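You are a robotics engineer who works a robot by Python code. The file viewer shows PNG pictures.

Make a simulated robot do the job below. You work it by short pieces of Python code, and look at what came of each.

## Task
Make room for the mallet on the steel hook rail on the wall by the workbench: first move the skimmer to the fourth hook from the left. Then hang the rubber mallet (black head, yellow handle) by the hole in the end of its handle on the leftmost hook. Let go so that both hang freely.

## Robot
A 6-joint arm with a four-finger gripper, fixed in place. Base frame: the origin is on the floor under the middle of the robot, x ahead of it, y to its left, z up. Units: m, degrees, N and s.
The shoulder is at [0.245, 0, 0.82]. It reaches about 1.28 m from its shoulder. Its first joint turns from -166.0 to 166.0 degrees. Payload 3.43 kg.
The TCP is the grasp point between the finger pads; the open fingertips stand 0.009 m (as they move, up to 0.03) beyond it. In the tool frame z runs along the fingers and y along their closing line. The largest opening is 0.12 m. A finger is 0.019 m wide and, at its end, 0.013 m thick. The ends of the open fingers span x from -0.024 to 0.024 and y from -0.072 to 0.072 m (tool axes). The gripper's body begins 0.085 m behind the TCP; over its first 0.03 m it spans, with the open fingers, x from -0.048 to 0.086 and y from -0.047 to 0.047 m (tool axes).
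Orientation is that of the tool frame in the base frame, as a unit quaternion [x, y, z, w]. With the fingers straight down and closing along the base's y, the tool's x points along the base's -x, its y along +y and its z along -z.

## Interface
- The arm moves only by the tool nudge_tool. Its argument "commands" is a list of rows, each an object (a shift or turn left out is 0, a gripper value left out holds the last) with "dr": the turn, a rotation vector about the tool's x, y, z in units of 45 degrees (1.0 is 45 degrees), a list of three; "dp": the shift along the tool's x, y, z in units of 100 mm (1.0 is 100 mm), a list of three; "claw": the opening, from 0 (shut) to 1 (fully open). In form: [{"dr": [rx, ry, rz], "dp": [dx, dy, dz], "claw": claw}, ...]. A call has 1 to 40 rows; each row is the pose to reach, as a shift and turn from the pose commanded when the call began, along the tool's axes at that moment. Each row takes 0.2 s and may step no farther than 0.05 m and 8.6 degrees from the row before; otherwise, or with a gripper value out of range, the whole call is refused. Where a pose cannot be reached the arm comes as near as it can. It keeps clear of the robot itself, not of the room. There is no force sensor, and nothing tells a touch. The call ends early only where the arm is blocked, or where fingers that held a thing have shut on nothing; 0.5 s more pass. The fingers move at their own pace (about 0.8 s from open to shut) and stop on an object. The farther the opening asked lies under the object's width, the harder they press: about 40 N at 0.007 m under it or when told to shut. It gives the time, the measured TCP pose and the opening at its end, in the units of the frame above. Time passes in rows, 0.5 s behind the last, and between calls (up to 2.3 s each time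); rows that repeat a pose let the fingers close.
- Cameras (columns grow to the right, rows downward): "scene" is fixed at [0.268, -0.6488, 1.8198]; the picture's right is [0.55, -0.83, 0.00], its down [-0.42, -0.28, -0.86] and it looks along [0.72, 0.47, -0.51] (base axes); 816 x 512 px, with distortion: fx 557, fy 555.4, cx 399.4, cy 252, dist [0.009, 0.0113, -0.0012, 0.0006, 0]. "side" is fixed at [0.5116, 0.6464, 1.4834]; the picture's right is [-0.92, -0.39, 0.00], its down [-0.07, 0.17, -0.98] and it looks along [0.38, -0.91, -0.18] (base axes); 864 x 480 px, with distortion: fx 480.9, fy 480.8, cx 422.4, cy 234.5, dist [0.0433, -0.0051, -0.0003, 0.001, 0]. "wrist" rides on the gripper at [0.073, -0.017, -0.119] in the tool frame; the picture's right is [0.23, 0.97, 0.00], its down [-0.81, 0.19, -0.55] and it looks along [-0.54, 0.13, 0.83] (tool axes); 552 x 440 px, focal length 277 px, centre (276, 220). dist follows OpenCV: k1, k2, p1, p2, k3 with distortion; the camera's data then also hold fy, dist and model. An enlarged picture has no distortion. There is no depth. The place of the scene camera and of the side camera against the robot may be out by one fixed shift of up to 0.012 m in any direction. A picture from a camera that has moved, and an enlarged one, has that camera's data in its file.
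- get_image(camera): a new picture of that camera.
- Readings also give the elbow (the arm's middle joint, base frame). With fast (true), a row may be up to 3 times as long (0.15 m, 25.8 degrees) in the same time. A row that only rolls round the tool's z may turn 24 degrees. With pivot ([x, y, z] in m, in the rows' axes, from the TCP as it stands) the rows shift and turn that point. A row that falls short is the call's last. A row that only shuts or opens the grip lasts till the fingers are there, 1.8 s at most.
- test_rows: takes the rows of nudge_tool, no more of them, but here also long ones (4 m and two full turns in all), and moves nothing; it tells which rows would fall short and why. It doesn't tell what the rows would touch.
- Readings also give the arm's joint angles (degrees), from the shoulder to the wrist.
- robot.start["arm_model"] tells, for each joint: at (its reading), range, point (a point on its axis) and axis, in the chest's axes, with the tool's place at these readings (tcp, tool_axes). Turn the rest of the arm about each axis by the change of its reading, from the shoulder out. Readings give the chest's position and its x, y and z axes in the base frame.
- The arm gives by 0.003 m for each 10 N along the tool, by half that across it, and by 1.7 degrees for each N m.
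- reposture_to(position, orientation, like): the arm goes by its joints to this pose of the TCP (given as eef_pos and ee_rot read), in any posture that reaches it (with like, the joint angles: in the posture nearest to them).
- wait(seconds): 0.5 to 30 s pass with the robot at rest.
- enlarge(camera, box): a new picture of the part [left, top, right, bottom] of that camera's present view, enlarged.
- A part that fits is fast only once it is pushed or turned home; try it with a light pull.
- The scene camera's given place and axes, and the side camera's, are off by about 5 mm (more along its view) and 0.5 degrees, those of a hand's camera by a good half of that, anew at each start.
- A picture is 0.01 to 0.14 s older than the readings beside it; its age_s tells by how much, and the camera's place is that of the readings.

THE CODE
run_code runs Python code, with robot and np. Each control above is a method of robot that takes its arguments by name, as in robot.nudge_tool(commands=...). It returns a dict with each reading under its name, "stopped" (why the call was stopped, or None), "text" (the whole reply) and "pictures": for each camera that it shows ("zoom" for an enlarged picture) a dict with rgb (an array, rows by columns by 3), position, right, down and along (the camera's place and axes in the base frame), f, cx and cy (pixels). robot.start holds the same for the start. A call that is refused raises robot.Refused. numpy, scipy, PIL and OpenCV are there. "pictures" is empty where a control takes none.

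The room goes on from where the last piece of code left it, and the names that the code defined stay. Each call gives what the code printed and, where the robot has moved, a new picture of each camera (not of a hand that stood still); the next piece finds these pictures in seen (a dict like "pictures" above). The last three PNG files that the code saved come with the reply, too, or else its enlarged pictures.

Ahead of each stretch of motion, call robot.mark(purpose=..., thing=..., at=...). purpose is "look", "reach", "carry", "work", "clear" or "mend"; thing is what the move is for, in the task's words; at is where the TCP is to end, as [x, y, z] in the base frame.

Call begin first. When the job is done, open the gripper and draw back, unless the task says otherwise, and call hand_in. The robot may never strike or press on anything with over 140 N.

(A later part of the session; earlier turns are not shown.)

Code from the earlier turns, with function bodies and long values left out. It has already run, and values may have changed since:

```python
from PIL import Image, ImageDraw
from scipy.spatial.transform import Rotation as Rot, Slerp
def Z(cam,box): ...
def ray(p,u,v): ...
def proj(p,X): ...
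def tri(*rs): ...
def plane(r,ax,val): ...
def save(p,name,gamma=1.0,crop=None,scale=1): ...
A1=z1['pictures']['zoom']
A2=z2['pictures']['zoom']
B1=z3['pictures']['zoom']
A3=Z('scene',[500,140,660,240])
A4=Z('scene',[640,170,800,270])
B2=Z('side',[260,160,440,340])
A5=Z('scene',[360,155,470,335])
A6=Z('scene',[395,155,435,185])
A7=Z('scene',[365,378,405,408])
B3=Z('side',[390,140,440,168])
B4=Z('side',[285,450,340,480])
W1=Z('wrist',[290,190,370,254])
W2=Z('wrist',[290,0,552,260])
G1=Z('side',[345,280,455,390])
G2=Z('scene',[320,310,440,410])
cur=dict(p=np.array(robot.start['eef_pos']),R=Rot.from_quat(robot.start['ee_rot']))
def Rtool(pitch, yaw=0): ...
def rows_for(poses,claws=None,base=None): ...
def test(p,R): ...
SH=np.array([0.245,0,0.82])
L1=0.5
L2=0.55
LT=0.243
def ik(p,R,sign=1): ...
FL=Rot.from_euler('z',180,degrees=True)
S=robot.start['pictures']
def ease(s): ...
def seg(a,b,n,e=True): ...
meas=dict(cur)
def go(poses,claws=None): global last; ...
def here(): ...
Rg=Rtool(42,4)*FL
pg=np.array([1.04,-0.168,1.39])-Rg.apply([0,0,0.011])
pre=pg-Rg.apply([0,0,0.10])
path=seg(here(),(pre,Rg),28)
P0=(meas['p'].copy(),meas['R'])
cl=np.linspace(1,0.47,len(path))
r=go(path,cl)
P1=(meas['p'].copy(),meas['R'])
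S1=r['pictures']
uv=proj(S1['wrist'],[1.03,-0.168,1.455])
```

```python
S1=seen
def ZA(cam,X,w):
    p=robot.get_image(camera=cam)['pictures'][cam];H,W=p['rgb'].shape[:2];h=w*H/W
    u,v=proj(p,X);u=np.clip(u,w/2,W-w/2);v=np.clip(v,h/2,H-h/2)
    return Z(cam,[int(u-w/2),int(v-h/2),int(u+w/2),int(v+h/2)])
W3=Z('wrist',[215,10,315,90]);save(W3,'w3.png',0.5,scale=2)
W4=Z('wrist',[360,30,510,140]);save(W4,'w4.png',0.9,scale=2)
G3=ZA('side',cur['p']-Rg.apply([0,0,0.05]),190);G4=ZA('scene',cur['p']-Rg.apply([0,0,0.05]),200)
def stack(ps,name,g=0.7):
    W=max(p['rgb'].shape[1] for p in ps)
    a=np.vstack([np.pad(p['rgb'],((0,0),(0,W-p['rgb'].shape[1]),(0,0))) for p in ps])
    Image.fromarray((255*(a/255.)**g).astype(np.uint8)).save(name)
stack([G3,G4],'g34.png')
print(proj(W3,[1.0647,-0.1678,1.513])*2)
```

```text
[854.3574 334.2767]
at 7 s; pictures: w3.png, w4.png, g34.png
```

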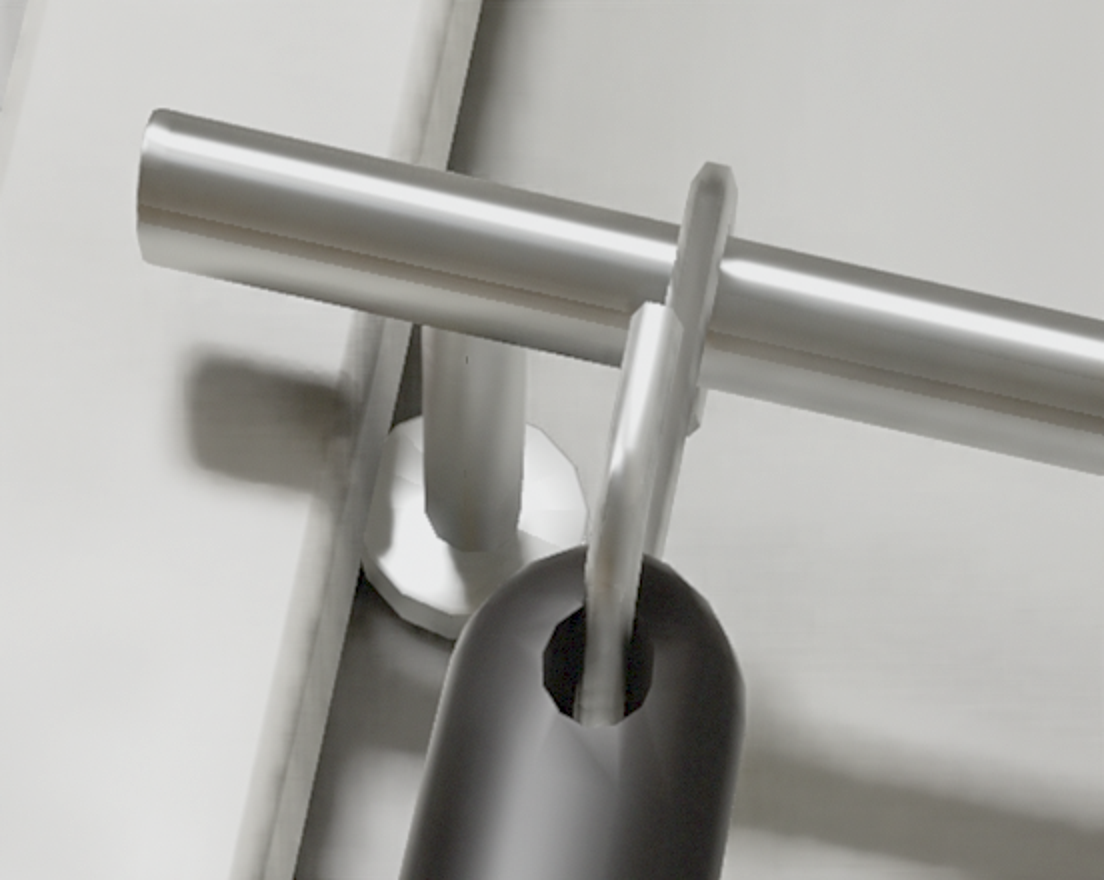

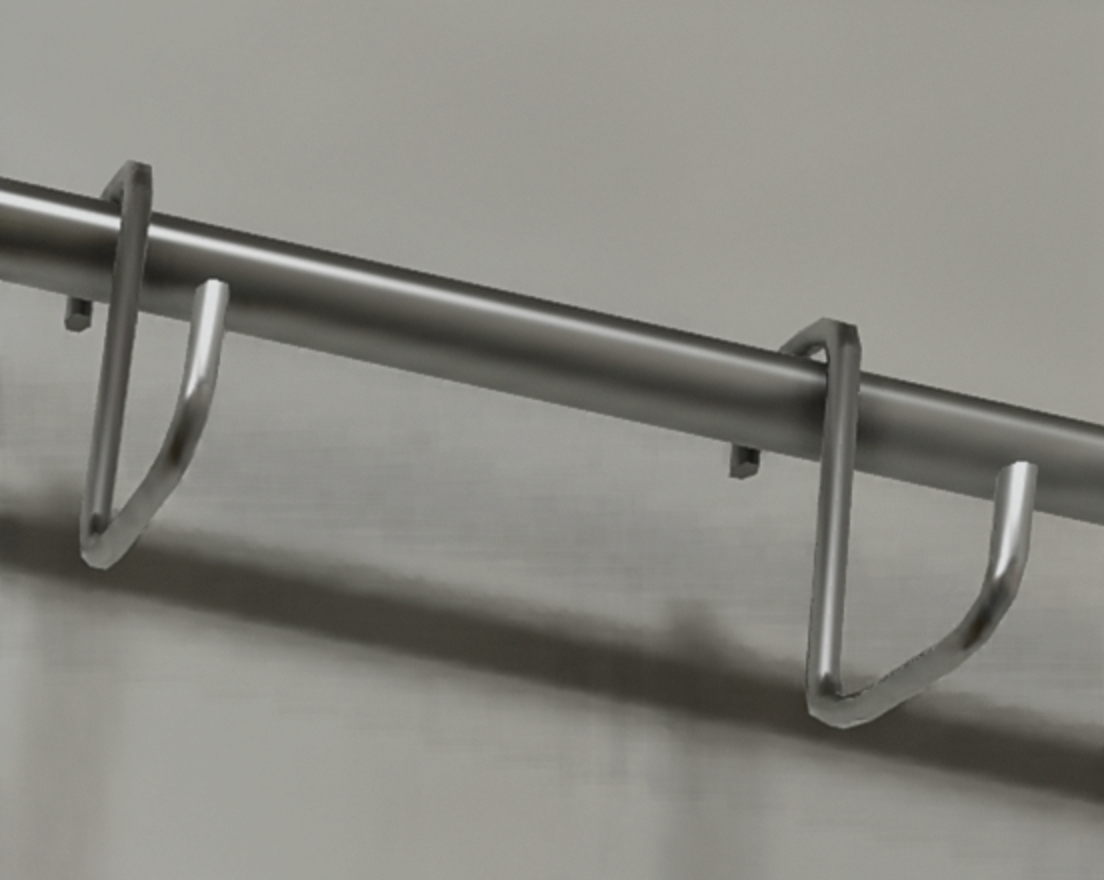

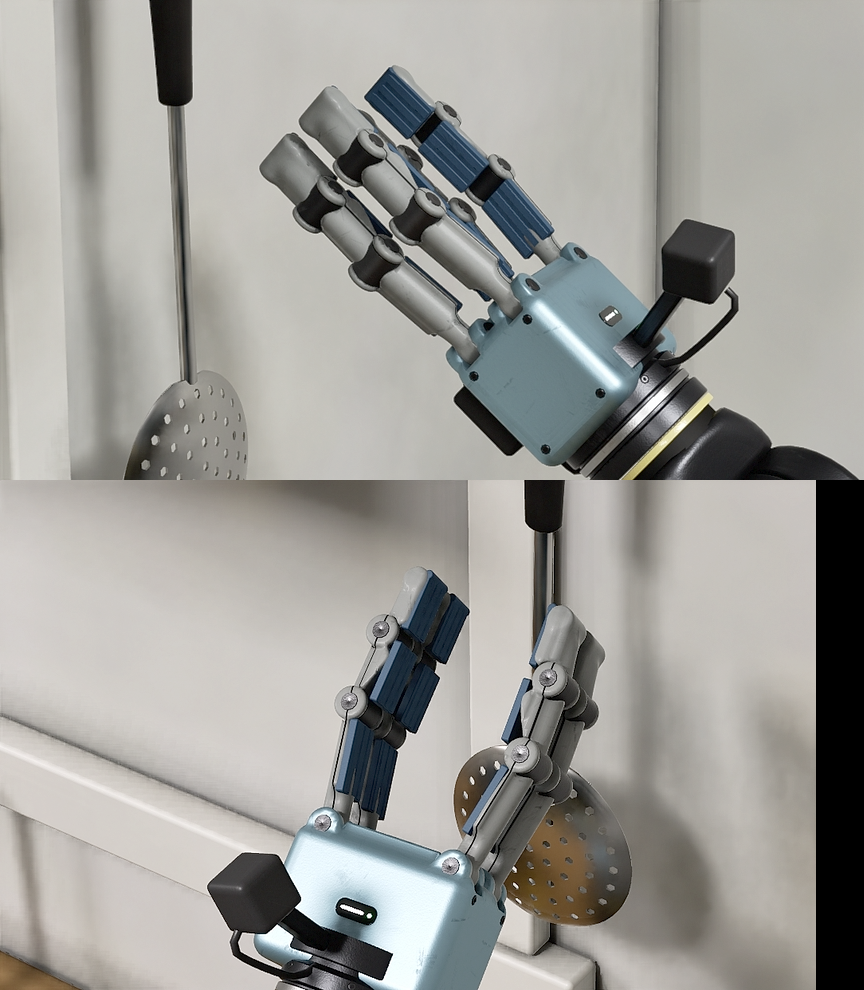

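```python
from scipy.optimize import least_squares
L2=0.4417;L3=0.1
def ik(p,R,sign=1):
    w=np.array(p)-R.apply([0,0,LT]);d=w-SH
    hd=np.arctan2(d[1],d[0]);r=np.hypot(d[0],d[1])-L3;D=np.hypot(r,d[2])
    a=np.arctan2(r,d[2]);c=(L1**2+D**2-0.45**2)/(2*L1*D)
    j2=a-np.arccos(np.clip(c,-1,1))
    j3=np.arctan2(r-L1*np.sin(j2),d[2]-L1*np.cos(j2))
    F=Rot.from_euler('z',hd)*Rot.from_euler('y',np.pi/2)
    e=(F.inv()*R).as_euler('ZYZ',degrees=True)
    if sign<0: e=np.array([e[0]+180,-e[1],e[2]+180])
    e=(e+180)%360-180
    return np.round(np.r_[-np.degrees(hd),np.degrees(j2),np.degrees(j3),e,D*100],1)
print(ik(*P0),ik(*P1))
obs=[] # cam,pic,pose,name,u,v,sigma_px
def add(cam,pic,pose,sig,**kw):
    for n,(u,v) in kw.items(): obs.append((cam,pic,pose,n,u,v,sig))
add('wrist',S['wrist'],P0,1.5,T_b_m=(145,313),T_b_p=(463,359),T_k0_m=(22,179),T_k0_p=(519,276),T_d0_m=(99,139),T_d0_p=(458,217))
add('wrist',S1['wrist'],P1,1.5,T_k1_m=(175,175),T_k1_p=(407,223),T_d1_m=(201,143),T_d1_p=(375,183))
add('scene',G4,P1,2,T_b_m=(322,342),T_b_p=(451,385),T_k1_m=(348,222),T_k1_p=(520,273),T_d1_m=(380,149),T_d1_p=(548,198))
add('side',G3,P1,2,T_b_m=(533,286),T_b_p=(580,253),T_k1_m=(432,197),T_k1_p=(505,164),T_d1_m=(375,140),T_d1_p=(449,110),T_s2_m=(527,319),T_s2_mn=(474,376),T_s1_m=(600,393),T_s1_mn=(546,449))
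add('side',G1,P0,2,T_b_p=(424,188),T_b_m=(484,143),T_k0_p=(380,299),T_k0_m=(521,181),T_d0_p=(381,377),T_d0_m=(519,251),T_s1_pn=(322,67),T_s1_p=(395,78),T_s2_pn=(322,162),T_s2_p=(396,173))
add('scene',G2,P0,2,T_b_m=(425,234),T_k0_m=(525,350),T_k0_p=(202,200),T_d0_m=(523,421),T_d0_p=(208,269),T_s1_m=(463,120),T_s1_mn=(520,69),T_s2_m=(465,215),T_s2_mn=(520,163))
add('scene',A1,None,1,H1=(257.5,287),H2=(518,350),H3=(808,420))
add('scene',A3,None,1,H3=(87,266),H4=(412,345),H5=(777,434))
add('scene',A4,None,1,H5=(73,280),H6=(488,381))
add('wrist',W3,P1,3,H1=(328.5,157.5));add('wrist',W4,P1,2,H2=(106.5,143.5),H3=(509,234))
add('side',B3,None,2,H6=(762,192))
add('scene',A7,None,3,mh=(366,176));add('side',B4,None,3,mh=(306,179));add('wrist',W1,P0,3,mh=(217.5,319.5))
add('scene',G4,None,3,sb=(543,47));add('side',G3,None,2,sb=(175,102));add('wrist',S1['wrist'],P1,1.5,sb=(245,191.5))
add('scene',A2,None,3,bc=(779,143));add('side',S['side'],None,1,bc=(319,443.5));add('wrist',W2,P0,2,bc=(48,390))
def corr(cam,pic,pose,c):
    q={k:v for k,v in pic.items()}
    d=c[cam]
    if cam=='wrist':
        t=pose[1].apply(d[:3]);Rr=Rot.from_rotvec(pose[1].apply(d[3:]))
    else: t=d[:3];Rr=Rot.from_rotvec(d[3:])
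    q['position']=pic['position']+t
    for k in ('right','down','along'): q[k]=Rr.apply(np.array(pic[k]))
    return q
init=dict(T_b=[0.028,0.03,-0.08],T_k0=[.025,.07,-.05],T_d0=[.025,.07,-.02],T_k1=[.025,.04,-.03],T_d1=[.025,.04,0],T_s1=[.02,.045,-.13],T_s2=[.02,.045,-.09],mh=[1.06,-.06,.87],sb=[1.04,-.16,1.33],bc=[1.1,-.15,.84])
def BA():
    global CAL,PT,hook
    names=list(init)
    def unpack(x):
        c=dict(scene=x[0:6],side=x[6:12],wrist=x[12:18])
        pts={n:x[23+3*i:26+3*i] for i,n in enumerate(names)}
        for k in range(6): pts['H%d'%(k+1)]=x[18:21]+k*np.array([x[21],x[22],0])
        return c,pts
    def res(x):
        c,pts=unpack(x);out=[]
        for cam,pic,pose,n,u,v,s in obs:
            if n.startswith('T_'):
                _,b,sg=n.split('_');X=pts['T_'+b]*np.array([-1 if 'n' in sg else 1,-1 if 'm' in sg else 1,1]);X=pose[0]+pose[1].apply(X)
            else: X=pts[n]
            out+=list((proj(corr(cam,pic,pose,c),X)-[u,v])/s)
        out+=list(x[:18]/np.r_[[.009]*3,[.007]*3,[.009]*3,[.007]*3,[.003]*3,[.004]*3])
        return np.array(out)
    x0=np.r_[np.zeros(18),1.02,-.16,1.47,0,-.1,np.concatenate([init[n] for n in names])]
    s=least_squares(res,x0,x_scale=0.01,loss='soft_l1')
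    CAL,PT=unpack(s.x)
    sd=np.sqrt(np.diag(np.linalg.inv(s.jac.T@s.jac)))
    print(CAL);print(PT);print('sd',sd[18:23])
    rr=res(s.x)
    print('rms',np.sqrt(np.mean(rr**2)))
    for i,o in enumerate(obs):
        if np.abs(rr[2*i:2*i+2]).max()>1.5: print(o[0],o[3],rr[2*i:2*i+2])
BA()
```

```text
[ 12.9  16.   88.3   0.   90.  -12.8  76.8] [ 19.6   5.1 111.2 155.3  47.1  33.9  57.3]
{'scene': array([-0.0007,  0.006 ,  0.0081,  0.0098, -0.002 ,  0.0047]), 'side': array([ 0.0093,  0.0038,  0.0019, -0.0014,  0.004 , -0.0021]), 'wrist': array([-0.0034,  0.0001, -0.0013,  0.0013,  0.0003, -0.0044])}
{'T_b': array([ 0.0239,  0.0316, -0.0901]), 'T_k0': array([ 0.0238,  0.0742, -0.0564]), 'T_d0': array([ 0.0236,  0.0732, -0.0217]), 'T_k1': array([ 0.0257,  0.0415, -0.0375]), 'T_d1': array([ 0.0251,  0.0409, -0.0032]), 'T_s1': array([ 0.0174,  0.0449, -0.1419]), 'T_s2': array([ 0.0174,  0.045 , -0.0998]), 'mh': array([ 1.0642, -0.0538,  0.8741]), 'sb': array([ 1.0418, -0.1514,  1.3408]), 'bc': array([ 1.0965, -0.1474,  0.8462]), 'H1': array([ 1.0268, -0.1519,  1.4724]), 'H2': array([ 1.0261, -0.2519,  1.4724]), 'H3': array([ 1.0254, -0.352 ,  1.4724]), 'H4': array([ 1.0247, -0.452 ,  1.4724]), 'H5': array([ 1.024 , -0.5521,  1.4724]), 'H6': array([ 1.0233, -0.6521,  1.4724])}
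sd [0.0015 0.0007 0.0016 0.0003 0.0007]
rms 0.9693452432199017
wrist T_k0_m [ 3.3512 -0.159 ]
wrist T_d0_m [2.0287 0.0223]
wrist T_k1_m [-5.5259 -0.4121]
wrist T_k1_p [-4.5536  0.6923]
wrist T_d1_m [-4.5012 -0.1346]
wrist T_d1_p [-2.793  0.319]
side T_k1_m [1.6246 0.1011]
scene T_k0_p [-2.0643 -0.3517]
wrist H1 [-1.9475 -0.1917]
wrist sb [-1.5217  1.1143]
at 7 s; pictures: none, as the robot has not moved
```

```python
obs2=[]
for o in obs:
    n=o[3]
    if n[:3] in ('T_k','T_d'):
        _,b,sg=n.split('_');nn='T_%s%s'%(b,sg.upper());init.setdefault(nn,init['T_'+b]);o=o[:3]+(nn+'_'+sg,)+o[4:]
    obs2.append(o)
obs[:]=obs2
for k in ('T_k0','T_k1','T_d0','T_d1'): init.pop(k)
BA()
save(S1['wrist'],'w.png',0.8,scale=2)
```

```text
{'scene': array([-0.0019,  0.0044,  0.0081,  0.0092, -0.0037,  0.0052]), 'side': array([ 0.0071,  0.0022,  0.001 , -0.0014,  0.0023,  0.0009]), 'wrist': array([-0.0044,  0.0001, -0.0008,  0.0026, -0.0007, -0.003 ])}
{'T_b': array([ 0.0229,  0.0317, -0.0896]), 'T_s1': array([ 0.0174,  0.0461, -0.1421]), 'T_s2': array([ 0.0175,  0.0462, -0.1001]), 'mh': array([ 1.0658, -0.0545,  0.8734]), 'sb': array([ 1.0426, -0.1517,  1.3406]), 'bc': array([ 1.0983, -0.1482,  0.8454]), 'T_k0M': array([ 0.0227,  0.0754, -0.0563]), 'T_k0P': array([ 0.023 ,  0.0726, -0.0562]), 'T_d0M': array([ 0.0224,  0.0743, -0.0213]), 'T_d0P': array([ 0.0227,  0.072 , -0.0213]), 'T_k1M': array([ 0.0245,  0.0396, -0.0364]), 'T_k1P': array([ 0.0255,  0.0431, -0.0373]), 'T_d1M': array([ 0.0242,  0.0391, -0.0023]), 'T_d1P': array([ 0.0247,  0.0421, -0.003 ]), 'H1': array([ 1.0286, -0.1515,  1.4723]), 'H2': array([ 1.028 , -0.252 ,  1.4723]), 'H3': array([ 1.0274, -0.3524,  1.4723]), 'H4': array([ 1.0268, -0.4528,  1.4723]), 'H5': array([ 1.0262, -0.5532,  1.4723]), 'H6': array([ 1.0257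, -0.6536,  1.4723])}
sd [0.0015 0.0007 0.0016 0.0003 0.0007]
rms 0.585727178702944
scene T_k1M_m [ 1.824  -0.5473]
side T_b_m [-1.889  -0.1593]
wrist H1 [-1.5236  0.0672]
wrist H3 [ 1.6908 -0.0929]
at 7 s; pictures: w.png
```

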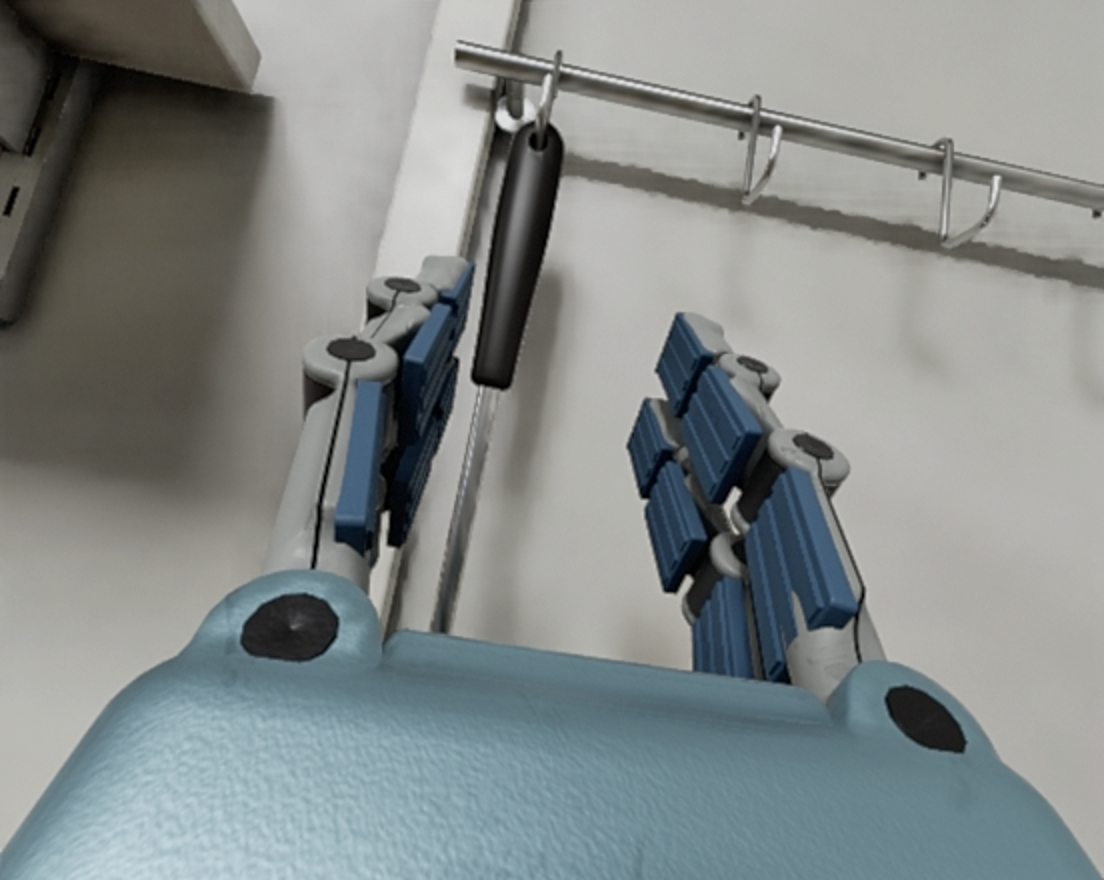

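```python
def cr(cam,pic,u,v,pose=None): return ray(corr(cam,pic,pose,CAL),u,v)
def cp(cam,pic,X,pose=None): return proj(corr(cam,pic,pose,CAL),X)
print('tip',tri(cr('scene',A6,305,199),cr('wrist',W3,328.5,157.5,P1)))
for n,a,b in [('bot',(356,404),(595,727)),('top',(351,304),(603,603)),('left',(320,350),(543,660)),('right',(385,360),(654,675))]:
    print(n,tri(cr('scene',A6,*a),cr('wrist',W3,b[0]/2,b[1]/2,P1)))
print('top of handle',plane(cr('scene',A6,388,212),1,-0.1518))
print('axis',plane(cr('scene',A6,385,400),1,-0.1518),plane(cr('scene',A6,384,500),1,-0.1518),plane(cr('scene',A5,401.5,200),1,-0.1518),plane(cr('scene',A5,400,370),1,-0.1518))
print('side axis',plane(cr('side',B1,208,325),1,-0.1518),plane(cr('side',B1,213,470),1,-0.1518),plane(cr('side',G3,175,95),1,-0.1518),plane(cr('side',G3,187,370),1,-0.1518))
for u,v in ((450,655),(745,705),(400,875),(716,878)): print(plane(cr('wrist',W3,u/2,v/2,P1),0,1.043))
for u,v in ((500,180),(558,192),(485,270),(540,280),(473,380),(512,386),(439,630)): print(plane(cr('wrist',S1['wrist'],u/2,v/2,P1),0,1.043))
print('h6')
for u,v in [(762,192),(761,255),(752,280),(735,293),(715,296),(660,296),(625,282),(615,250)]:
    print(plane(cr('side',B3,u,v),1,PT['H6'][1])-PT['H6'])
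print('h4')
for u,v in [(296,235),(295,275),(286,302),(268,317),(245,321),(185,321),(133,270),(133,240),(215,309),(215,332)]:
    print(plane(cr('side',B3,u,v),1,PT['H4'][1])-PT['H4'])
W5=Z('wrist',[248,52,290,86]);save(W5,'w5.png',0.45,scale=2)
save(A6,'a6.png',0.4,crop=(250,170,520,440),scale=4)
save(B3,'b3.png',0.7,crop=(100,200,340,350),scale=4)
```

```text
tip (array([ 1.0282, -0.1519,  1.4724]), [0.0003468522272921242, 0.00034685222729193867])
bot (array([ 1.0378, -0.1528,  1.4445]), [0.00042947056156991713, 0.0004294705615701712])
top (array([ 1.039 , -0.1513,  1.456 ]), [0.00045635293846142883, 0.0004563529384613942])
left (array([ 1.0385, -0.1476,  1.4497]), [0.0005462172774457617, 0.0005462172774456871])
right (array([ 1.0384, -0.1564,  1.4505]), [0.0005145405882282431, 0.0005145405882281744])
top of handle [ 1.0451 -0.1518  1.4653]
axis [ 1.0448 -0.1518  1.4426] [ 1.0448 -0.1518  1.4302] [ 1.0434 -0.1518  1.3502] [ 1.043  -0.1518  1.2164]
side axis [ 1.0444 -0.1518  1.4374] [ 1.0442 -0.1518  1.3845] [ 1.043  -0.1518  1.3434] [ 1.041  -0.1518  1.2194]
[ 1.043  -0.1403  1.4514]
[ 1.043  -0.1641  1.4527]
[ 1.043  -0.1401  1.4318]
[ 1.043  -0.1645  1.4373]
[ 1.043  -0.1392  1.4312]
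[ 1.043  -0.1647  1.4314]
[ 1.043  -0.1409  1.3894]
[ 1.043  -0.1644  1.39  ]
[ 1.043  -0.1454  1.3418]
[ 1.043  -0.1614  1.3425]
[ 1.043  -0.1521  1.2433]
h6
[ 0.     -0.      0.0002]
[ 0.0001  0.     -0.0112]
[ 0.0019  0.     -0.0157]
[ 0.0052  0.     -0.0181]
[ 0.0091  0.     -0.0187]
[ 0.02    0.     -0.0188]
[ 0.027   0.     -0.0164]
[ 0.029   0.     -0.0106]
h4
[-0.      0.     -0.0052]
[ 0.0002  0.     -0.0115]
[ 0.0018  0.     -0.0157]
[ 0.0049  0.     -0.0181]
[ 0.009   0.     -0.0188]
[ 0.0196  0.     -0.0189]
[ 0.0288  0.     -0.011 ]
[ 0.0287  0.     -0.0062]
[ 0.0143  0.     -0.017 ]
[ 0.0143  0.     -0.0206]
at 7 s; pictures: w5.png, a6.png, b3.png
```

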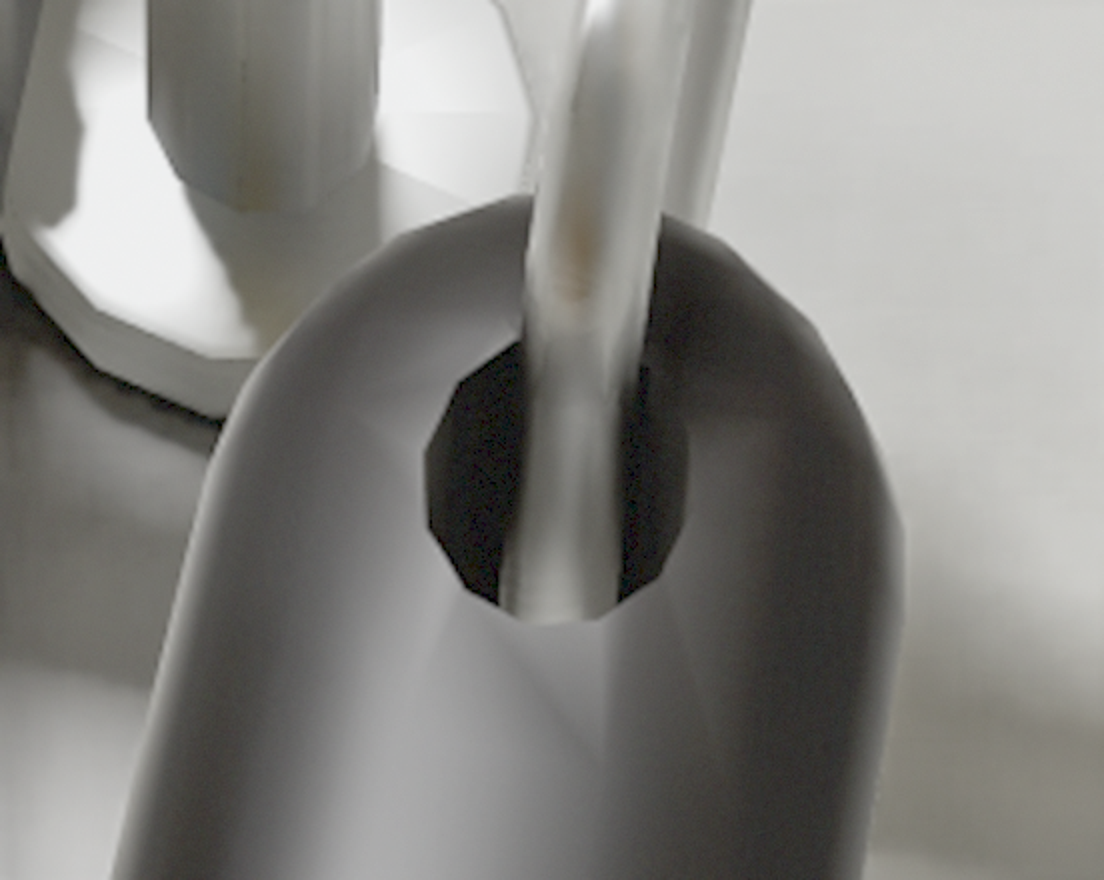

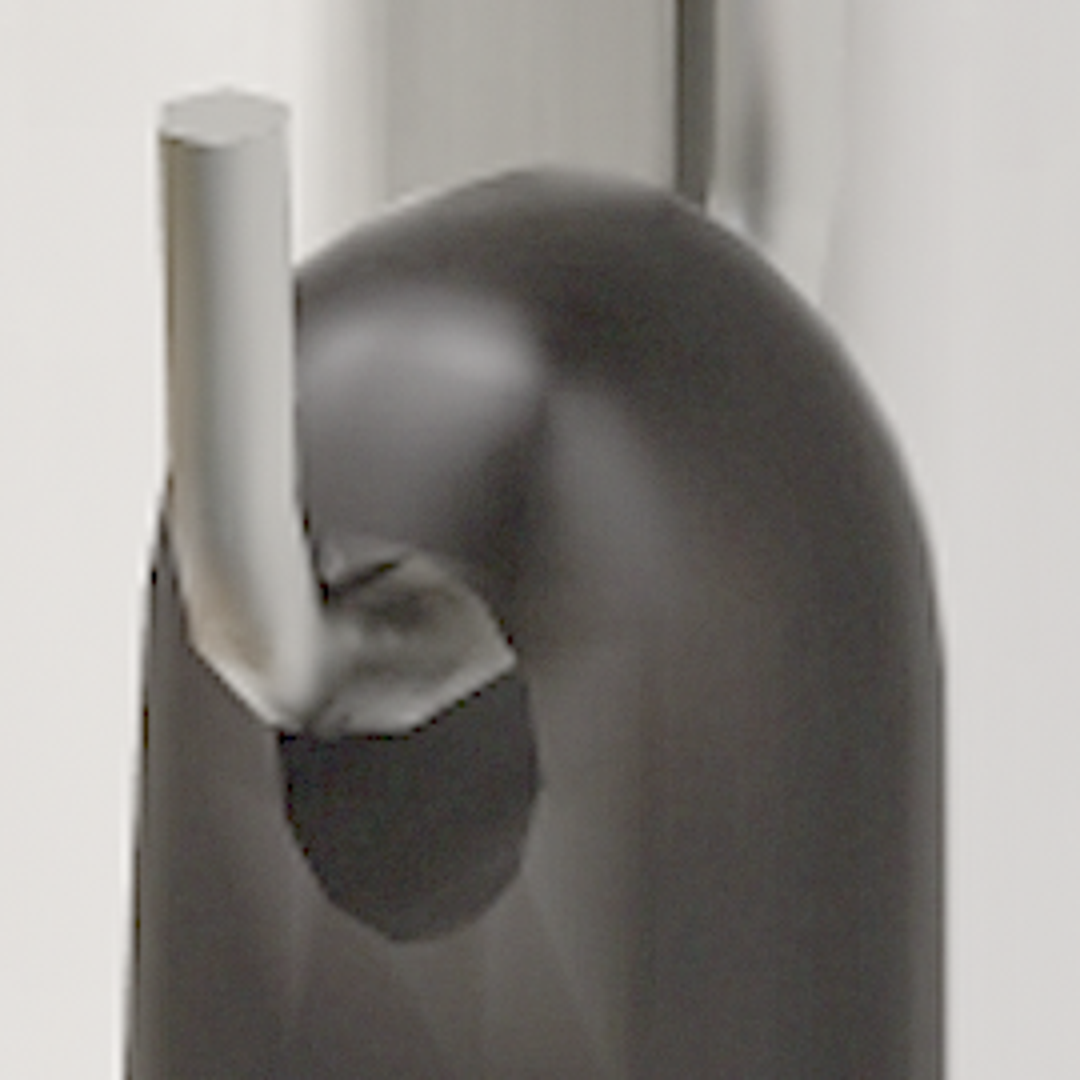

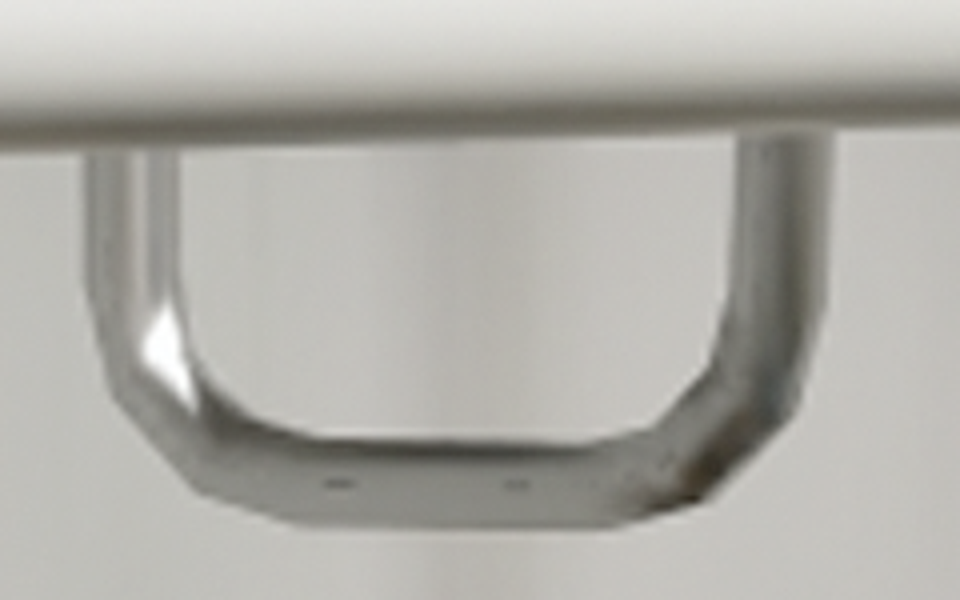

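```python
print('duct',tri(cr('scene',G2,612,152),cr('side',G1,107,338)))
for x in (1.08,1.085,1.09,1.10,1.105): print(plane(cr('scene',A1,268,50),0,x),plane(cr('wrist',W3,290/2,600/2,P1),0,x),plane(cr('scene',A1,297,50),0,x),plane(cr('wrist',W3,352/2,600/2,P1),0,x))
# wire centre line in mm relative to tip (x,z)
a=np.radians(np.linspace(0,90,30))
wire=np.vstack([np.c_[np.zeros(21),np.linspace(0,-10,21)],np.c_[9-9*np.cos(a),-10-9*np.sin(a)],np.c_[np.linspace(9,20,23),np.full(23,-19)],np.c_[20+9*np.sin(a),-10-9*np.cos(a)],np.c_[np.full(60,29),np.linspace(-10,35,60)]])
def sdpoly(P,poly):
    poly=np.array(poly,float);d=np.full(len(P),1e9);inside=np.ones(len(P),bool)
    ar=np.sum(poly[:,0]*np.roll(poly[:,1],-1)-poly[:,1]*np.roll(poly[:,0],-1))
    for a_,b_ in zip(poly,np.roll(poly,-1,0)):
        e=b_-a_;w=P-a_;t=np.clip(w@e/(e@e),0,1)
        d=np.minimum(d,np.linalg.norm(w-t[:,None]*e,axis=1));inside&=np.sign(ar)*(e[0]*w[:,1]-e[1]*w[:,0])>0
    return np.where(inside,-d,d)
def clear(c,th,polys):
    t=np.radians(th);n=np.array([np.cos(t),-np.sin(t)]);u=np.array([np.sin(t),np.cos(t)])
    P=np.c_[(wire-c)@n,(wire-c)@u]
    return [sdpoly(P,q).min()-2 for q in polys]
SK=[[(-5.8,5.75),(5.8,5.75),(4,12),(0,15.3),(-4,12)],[(-7,-5.75),(7,-5.75),(9,-40),(-9,-40)]]
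def along(s):
    # s: mm along wire from tip; point and inward normal
    if s<=10: return np.array([0,-s]),np.array([1.,0])
    if s<=10+4.5*np.pi:
        a=(s-10)/9;return np.array([9-9*np.cos(a),-10-9*np.sin(a)]),np.array([np.cos(a),np.sin(a)])
    return np.array([9+s-10-4.5*np.pi,-19]),np.array([0,1.])
def best(s,th,polys):
    p,n=along(s);o=np.linspace(-4,6,101);c=[min(clear(p+k*n,th,polys)) for k in o];i=np.argmax(c);return p+o[i]*n,c[i]
for s in (4,8,10,12,14,16,18,20,22,24,26,28,30):
    print(s,[(th,round(best(s,th,SK)[1],1)) for th in (0,10,20,30,40,50,60,70,75)])
for H in ('H1','H4'):
  for th,yw in ((0,0),(70,0),(75,0),(75,-8)):
    Ry=Rot.from_euler('z',yw,degrees=True)*Rot.from_euler('y',th,degrees=True)
    hole=PT[H]+([0,0,0.014] if th else [0.016,0,-0.022])
    R=Ry*Rtool(45,4)*FL;p=hole+Ry.apply([0,0,-0.057])-R.apply([0,0,0.012])
    print(H,th,yw,ik(p,R),test(p,R))
```

```text
duct (array([ 1.0779, -0.1497,  1.0501]), [0.0037942661021674777, 0.0037942661021671755])
[ 1.08   -0.1222  1.5363] [ 1.08   -0.12    1.4804] [ 1.08   -0.1341  1.5382] [ 1.08   -0.1256  1.4818]
[ 1.085  -0.119   1.5345] [ 1.085  -0.1191  1.4841] [ 1.085  -0.1309  1.5364] [ 1.085  -0.1247  1.4855]
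[ 1.09   -0.1158  1.5327] [ 1.09   -0.1181  1.4878] [ 1.09   -0.1278  1.5347] [ 1.09   -0.1239  1.4892]
[ 1.1    -0.1094  1.5291] [ 1.1    -0.1162  1.4952] [ 1.1    -0.1215  1.5311] [ 1.1    -0.1222  1.4967]
[ 1.105  -0.1062  1.5273] [ 1.105  -0.1153  1.4989] [ 1.105  -0.1184  1.5293] [ 1.105  -0.1214  1.5004]
4 [(0, np.float64(-4.7)), (10, np.float64(-3.4)), (20, np.float64(-2.3)), (30, np.float64(-1.5)), (40, np.float64(-0.9)), (50, np.float64(-0.1)), (60, np.float64(0.9)), (70, np.float64(1.8)), (75, np.float64(2.3))]
8 [(0, np.float64(-3.3)), (10, np.float64(-4.2)), (20, np.float64(-3.6)), (30, np.float64(-2.7)), (40, np.float64(-1.7)), (50, np.float64(-0.4)), (60, np.float64(0.9)), (70, np.float64(2.0)), (75, np.float64(2.5))]
10 [(0, np.float64(-3.2)), (10, np.float64(-3.8)), (20, np.float64(-2.8)), (30, np.float64(-1.9)), (40, np.float64(-0.8)), (50, np.float64(0.3)), (60, np.float64(1.4)), (70, np.float64(2.3)), (75, np.float64(2.7))]
12 [(0, np.float64(-3.6)), (10, np.float64(-2.9)), (20, np.float64(-2.1)), (30, np.float64(-1.1)), (40, np.float64(-0.1)), (50, np.float64(0.9)), (60, np.float64(1.8)), (70, np.float64(1.9)), (75, np.float64(1.4))]
14 [(0, np.float64(-3.0)), (10, np.float64(-2.2)), (20, np.float64(-1.4)), (30, np.float64(-0.5)), (40, np.float64(0.5)), (50, np.float64(1.4)), (60, np.float64(1.8)), (70, np.float64(0.9)), (75, np.float64(0.4))]
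16 [(0, np.float64(-2.3)), (10, np.float64(-1.6)), (20, np.float64(-0.7)), (30, np.float64(0.2)), (40, np.float64(1.1)), (50, np.float64(1.8)), (60, np.float64(1.0)), (70, np.float64(0.1)), (75, np.float64(-0.4))]
18 [(0, np.float64(-1.7)), (10, np.float64(-0.9)), (20, np.float64(-0.0)), (30, np.float64(0.9)), (40, np.float64(1.8)), (50, np.float64(1.1)), (60, np.float64(0.3)), (70, np.float64(-0.7)), (75, np.float64(-1.1))]
20 [(0, np.float64(-0.9)), (10, np.float64(-0.1)), (20, np.float64(0.8)), (30, np.float64(1.7)), (40, np.float64(1.5)), (50, np.float64(0.5)), (60, np.float64(-0.4)), (70, np.float64(-1.3)), (75, np.float64(-1.8))]
22 [(0, np.float64(-0.1)), (10, np.float64(0.8)), (20, np.float64(1.8)), (30, np.float64(1.9)), (40, np.float64(0.9)), (50, np.float64(-0.1)), (60, np.float64(-1.1)), (70, np.float64(-2.0)), (75, np.float64(-2.5))]
24 [(0, np.float64(1.1)), (10, np.float64(2.1)), (20, np.float64(2.3)), (30, np.float64(1.4)), (40, np.float64(0.4)), (50, np.float64(-0.7)), (60, np.float64(-1.8)), (70, np.float64(-2.8)), (75, np.float64(-3.3))]
26 [(0, np.float64(2.6)), (10, np.float64(3.0)), (20, np.float64(2.0)), (30, np.float64(0.9)), (40, np.float64(-0.3)), (50, np.float64(-1.6)), (60, np.float64(-2.7)), (70, np.float64(-3.6)), (75, np.float64(-4.1))]
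28 [(0, np.float64(3.4)), (10, np.float64(2.8)), (20, np.float64(1.6)), (30, np.float64(0.3)), (40, np.float64(-1.0)), (50, np.float64(-2.3)), (60, np.float64(-3.3)), (70, np.float64(-4.2)), (75, np.float64(-4.7))]
30 [(0, np.float64(3.7)), (10, np.float64(2.5)), (20, np.float64(1.1)), (30, np.float64(-0.3)), (40, np.float64(-1.7)), (50, np.float64(-2.7)), (60, np.float64(-3.7)), (70, np.float64(-4.8)), (75, np.float64(-4.6))]
H1 0 0 [ 14.8  11.7 102.4 162.1  48.   25.8  66.9] every row is in reach
H1 70 0 [ 18.2   6.5  55.1  38.1  32.3 141.3  86.6] every row is in reach
H1 75 0 [ 17.9   9.9  50.5  32.1  36.1 146.6  89.1] every row is in reach
H1 75 -8 [ 13.9   8.6  50.8  15.4  31.1 166.6  88.7] every row is in reach
H4 0 0 [ 37.   27.   96.7 146.7  57.7  50.9  78. ] every row is in reach
H4 70 0 [ 43.1  37.6  37.6  57.3  51.1 116.1  95.2] would fall short: row 1 (row 1: the arm is stretched; short by 0.01 m and 2.0 degrees; no clear posture reaches the last pose from here; it does with the tool turned by [0.0, -15.0, -1.0] degrees about the base axes)
H4 75 0 [ 42.6  37.   37.   51.3  52.9 120.3  97.5] would fall short: row 1 (row 1: the arm is stretched; short by 0.024 m and 5.0 degrees; no clear posture reaches the last pose from here; it does with the tool turned by [1.0, -30.0, -2.0] degrees about the base axes)
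H4 75 -8 [ 40.1  35.9  35.9  45.2  45.  129.5  96.1] would fall short: row 1 (row 1: the arm is stretched; short by 0.015 m and 3.0 degrees; no clear posture reaches the last pose from here; it does with the tool turned by [-2.0, -15.0, -1.0] degrees about the base axes)
at 7 s; pictures: scene, wrist, side
```

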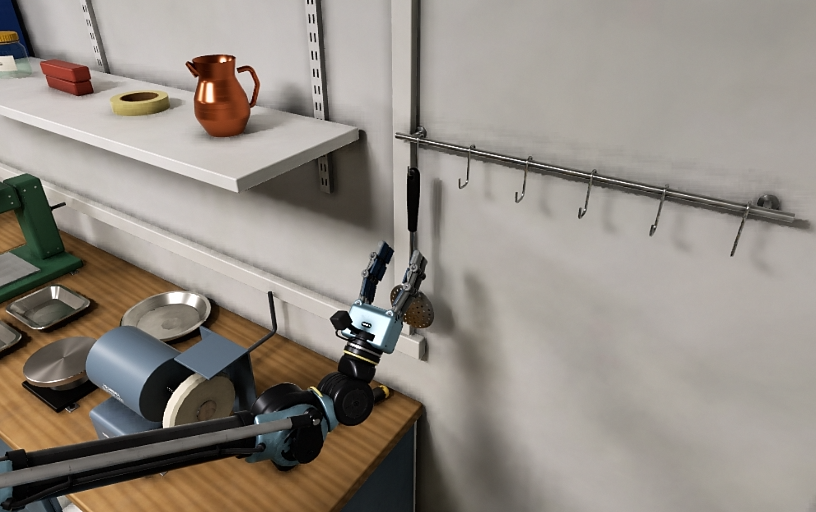

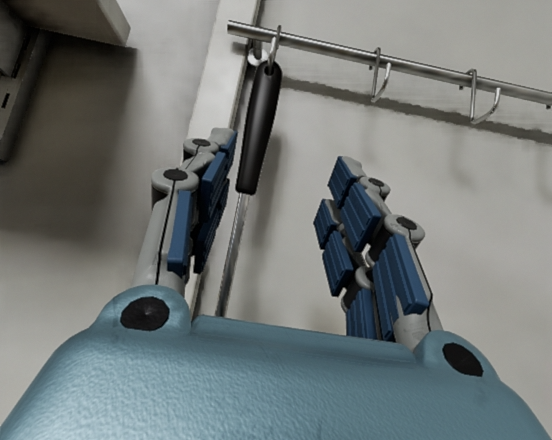

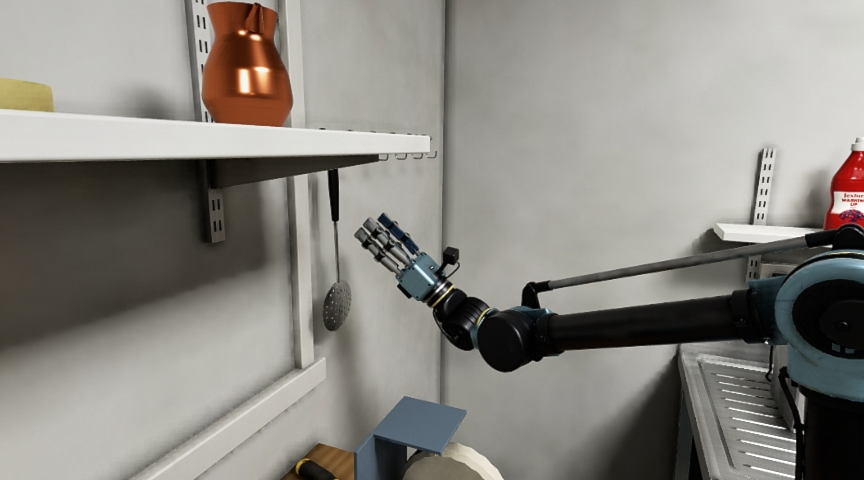

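```python
Rg=Rtool(48,5.5)*FL
for th,yw in ((70,0),(70,-6),(72,-6),(74,-8)):
    Ry=Rot.from_euler('z',yw,degrees=True)*Rot.from_euler('y',th,degrees=True)
    R=Ry*Rg;p=PT['H4']+[0,0,0.014]+Ry.apply([0,0,-0.065])-R.apply([0,0,0.010]);print(th,yw,ik(p,R))
pg=np.array([1.044,-0.1503,1.3845])-Rg.apply([0,0,0.010])
print(ik(pg,Rg))
def bez(P,Ra,Rb,n,rfrac=1.0):
    from math import comb
    sl=Slerp([0,1],Rot.concatenate([Ra,Rb]));out=[];k=len(P)-1
    for i in range(1,n+1):
        s=i/n;s=0.4*s+0.6*ease(s)
        out.append((sum(comb(k,j)*s**j*(1-s)**(k-j)*np.array(P[j],float) for j in range(k+1)),sl(min(1,s/rfrac))))
    return out
path=bez([cur['p'],pg-Rg.apply([0,0,0.07]),pg-Rg.apply([0,0,0.04]),pg],cur['R'],Rg,9,0.6)
t=robot.test_rows(commands=rows_for(path))['text'];print(t)
if t.startswith('every'):
    robot.mark(purpose='reach',thing='skimmer',at=pg.tolist())
    go(path)
```

```text
70 0 [ 44.   28.6  48.3  61.7  51.5 114.1  93.6]
70 -6 [ 42.   24.   51.3  58.1  44.6 119.5  92.3]
72 -6 [ 41.9  26.3  48.2  55.5  45.4 121.5  93.3]
74 -8 [ 41.   27.7  45.4  51.3  44.1 125.8  93.9]
[ 14.8  13.4 104.1 162.7  51.1  26.5  66.8]
every row is in reach
stopped None pos [ 1.038  -0.1509  1.3795] err mm [0.6605 0.0413 2.4314] rot err [ 0.0103 -0.1221  0.2683] w 0.0559 [15.3, 12.3, 0.0, 102.6, 162.4, 52.1, 27.1]
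at 9 s; pictures: scene, wrist, side
```

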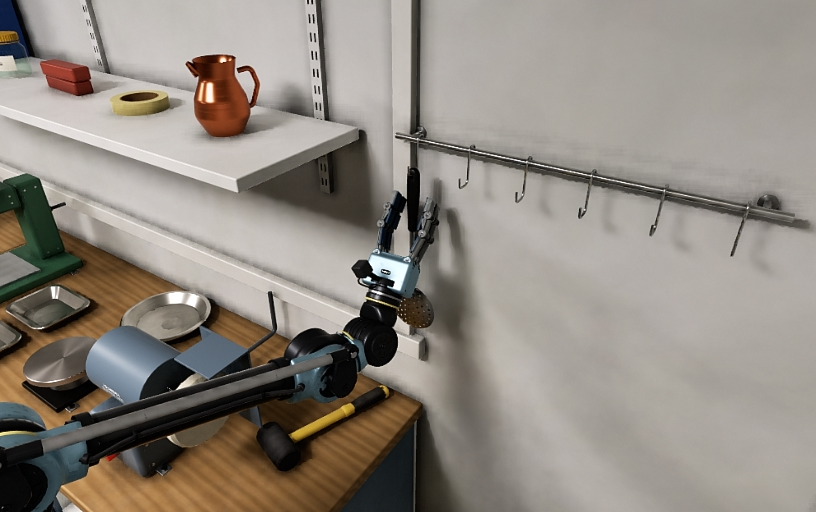

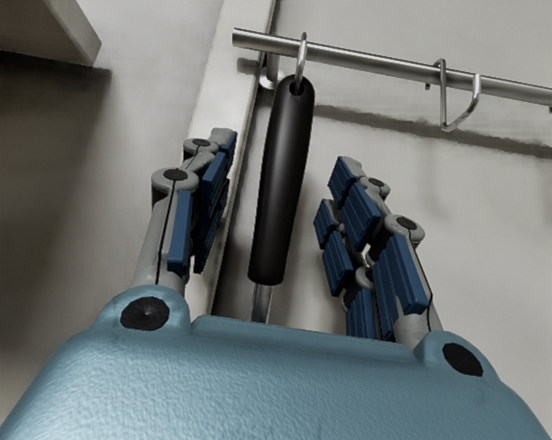

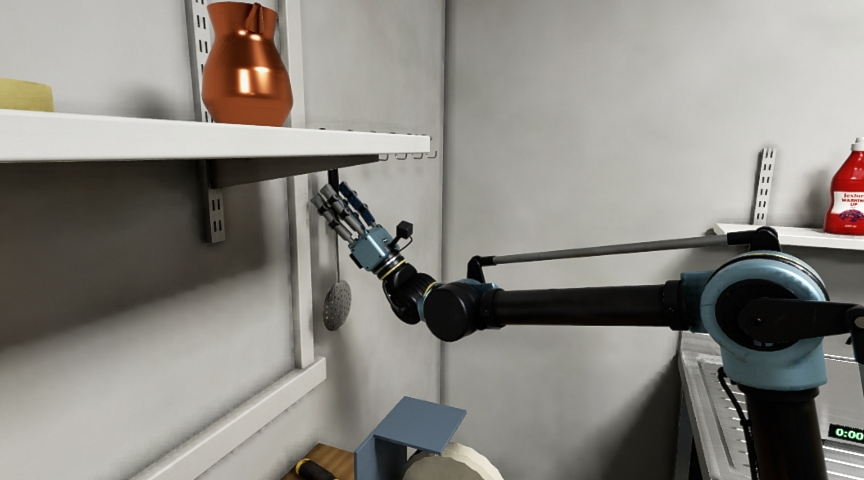

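```python
P2=(meas['p'].copy(),meas['R']);S2=seen
W6=Z('wrist',[255,28,350,104]);W7=Z('wrist',[410,55,510,135])
G5=Z('scene',[350,155,470,290])
G6=Z('side',[290,165,420,275])
def overlay(cam,pic,pts,pose=None,g=0.6,scale=1,col=(255,0,0)):
    im=Image.fromarray((255*(pic['rgb']/255.)**g).astype(np.uint8));im=im.resize((int(im.width*scale),int(im.height*scale)),Image.BICUBIC)
    d=ImageDraw.Draw(im)
    for X in pts:
        u,v=cp(cam,pic,X,pose)*scale;d.ellipse([u-2,v-2,u+2,v+2],fill=col)
    return im
def cat(ims,name,vert=False):
    W=max(i.width for i in ims) if vert else sum(i.width for i in ims);H=sum(i.height for i in ims) if vert else max(i.height for i in ims)
    o=Image.new('RGB',(W,H));k=0
    for i in ims: o.paste(i,(0,k) if vert else (k,0));k+=i.height if vert else i.width
    o.save(name)
cat([overlay('wrist',W6,[PT['H1'],[1.0378,-0.1528,1.4445]],P2),overlay('wrist',W7,[PT['H2']],P2)],'w.png')
tp=[P2[0]+P2[1].apply(PT[n]*[1,s,1]) for n,s in (('T_b',1),('T_b',-1),('T_k1P',1),('T_k1M',-1),('T_d1P',1),('T_d1M',-1))]
cat([overlay('scene',G5,tp),overlay('side',G6,tp)],'g.png',True)
for u,v in ((260,195),(298,199)): print(P2[1].inv().apply(plane(cr('wrist',S2['wrist'],u,v,P2),0,1.044)-P2[0]))
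```

```text
[-0.0013 -0.0075  0.0088]
[0.0013 0.0127 0.0085]
at 9 s; pictures: w.png, g.png
```

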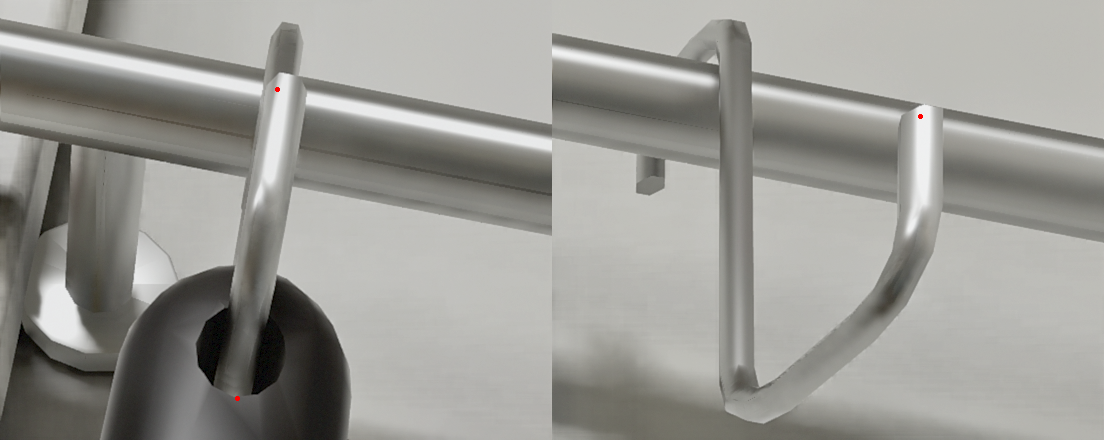

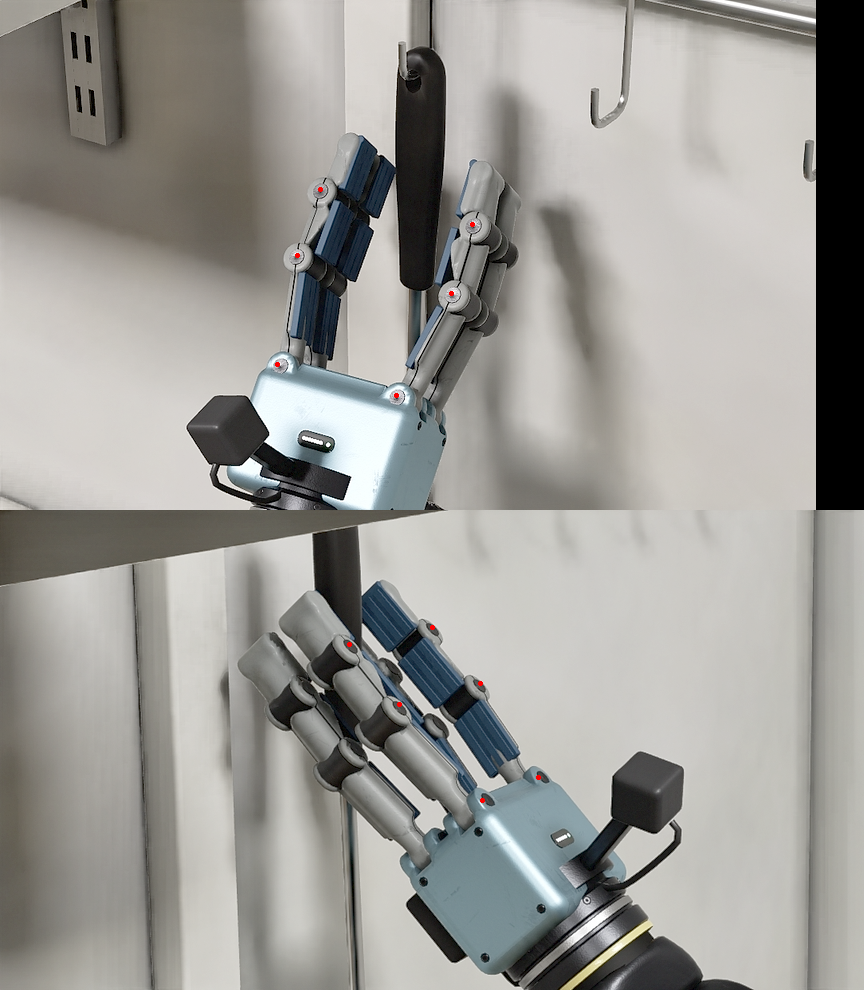

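```python
go([here()]*3,[0.33,0.2,0.0])
P3=(meas['p'].copy(),meas['R'])
W8=Z('wrist',[255,28,350,104]);A9=Z('scene',[395,155,435,185])
cat([overlay('wrist',W6,[PT['H1']],P2),overlay('wrist',W8,[PT['H1']],P3)],'w.png')
cat([overlay('scene',A6,[]),overlay('scene',A9,[])],'g.png',True)
```

```text
stopped None pos [ 1.0381 -0.1509  1.3794] err mm [0.7605 0.0413 2.3314] rot err [0.1049 0.1377 0.2286] w 0.0247 [15.2, 12.3, 0.0, 102.6, 162.5, 51.9, 27.1]
at 11 s; pictures: scene, wrist, side, w.png, g.png
```

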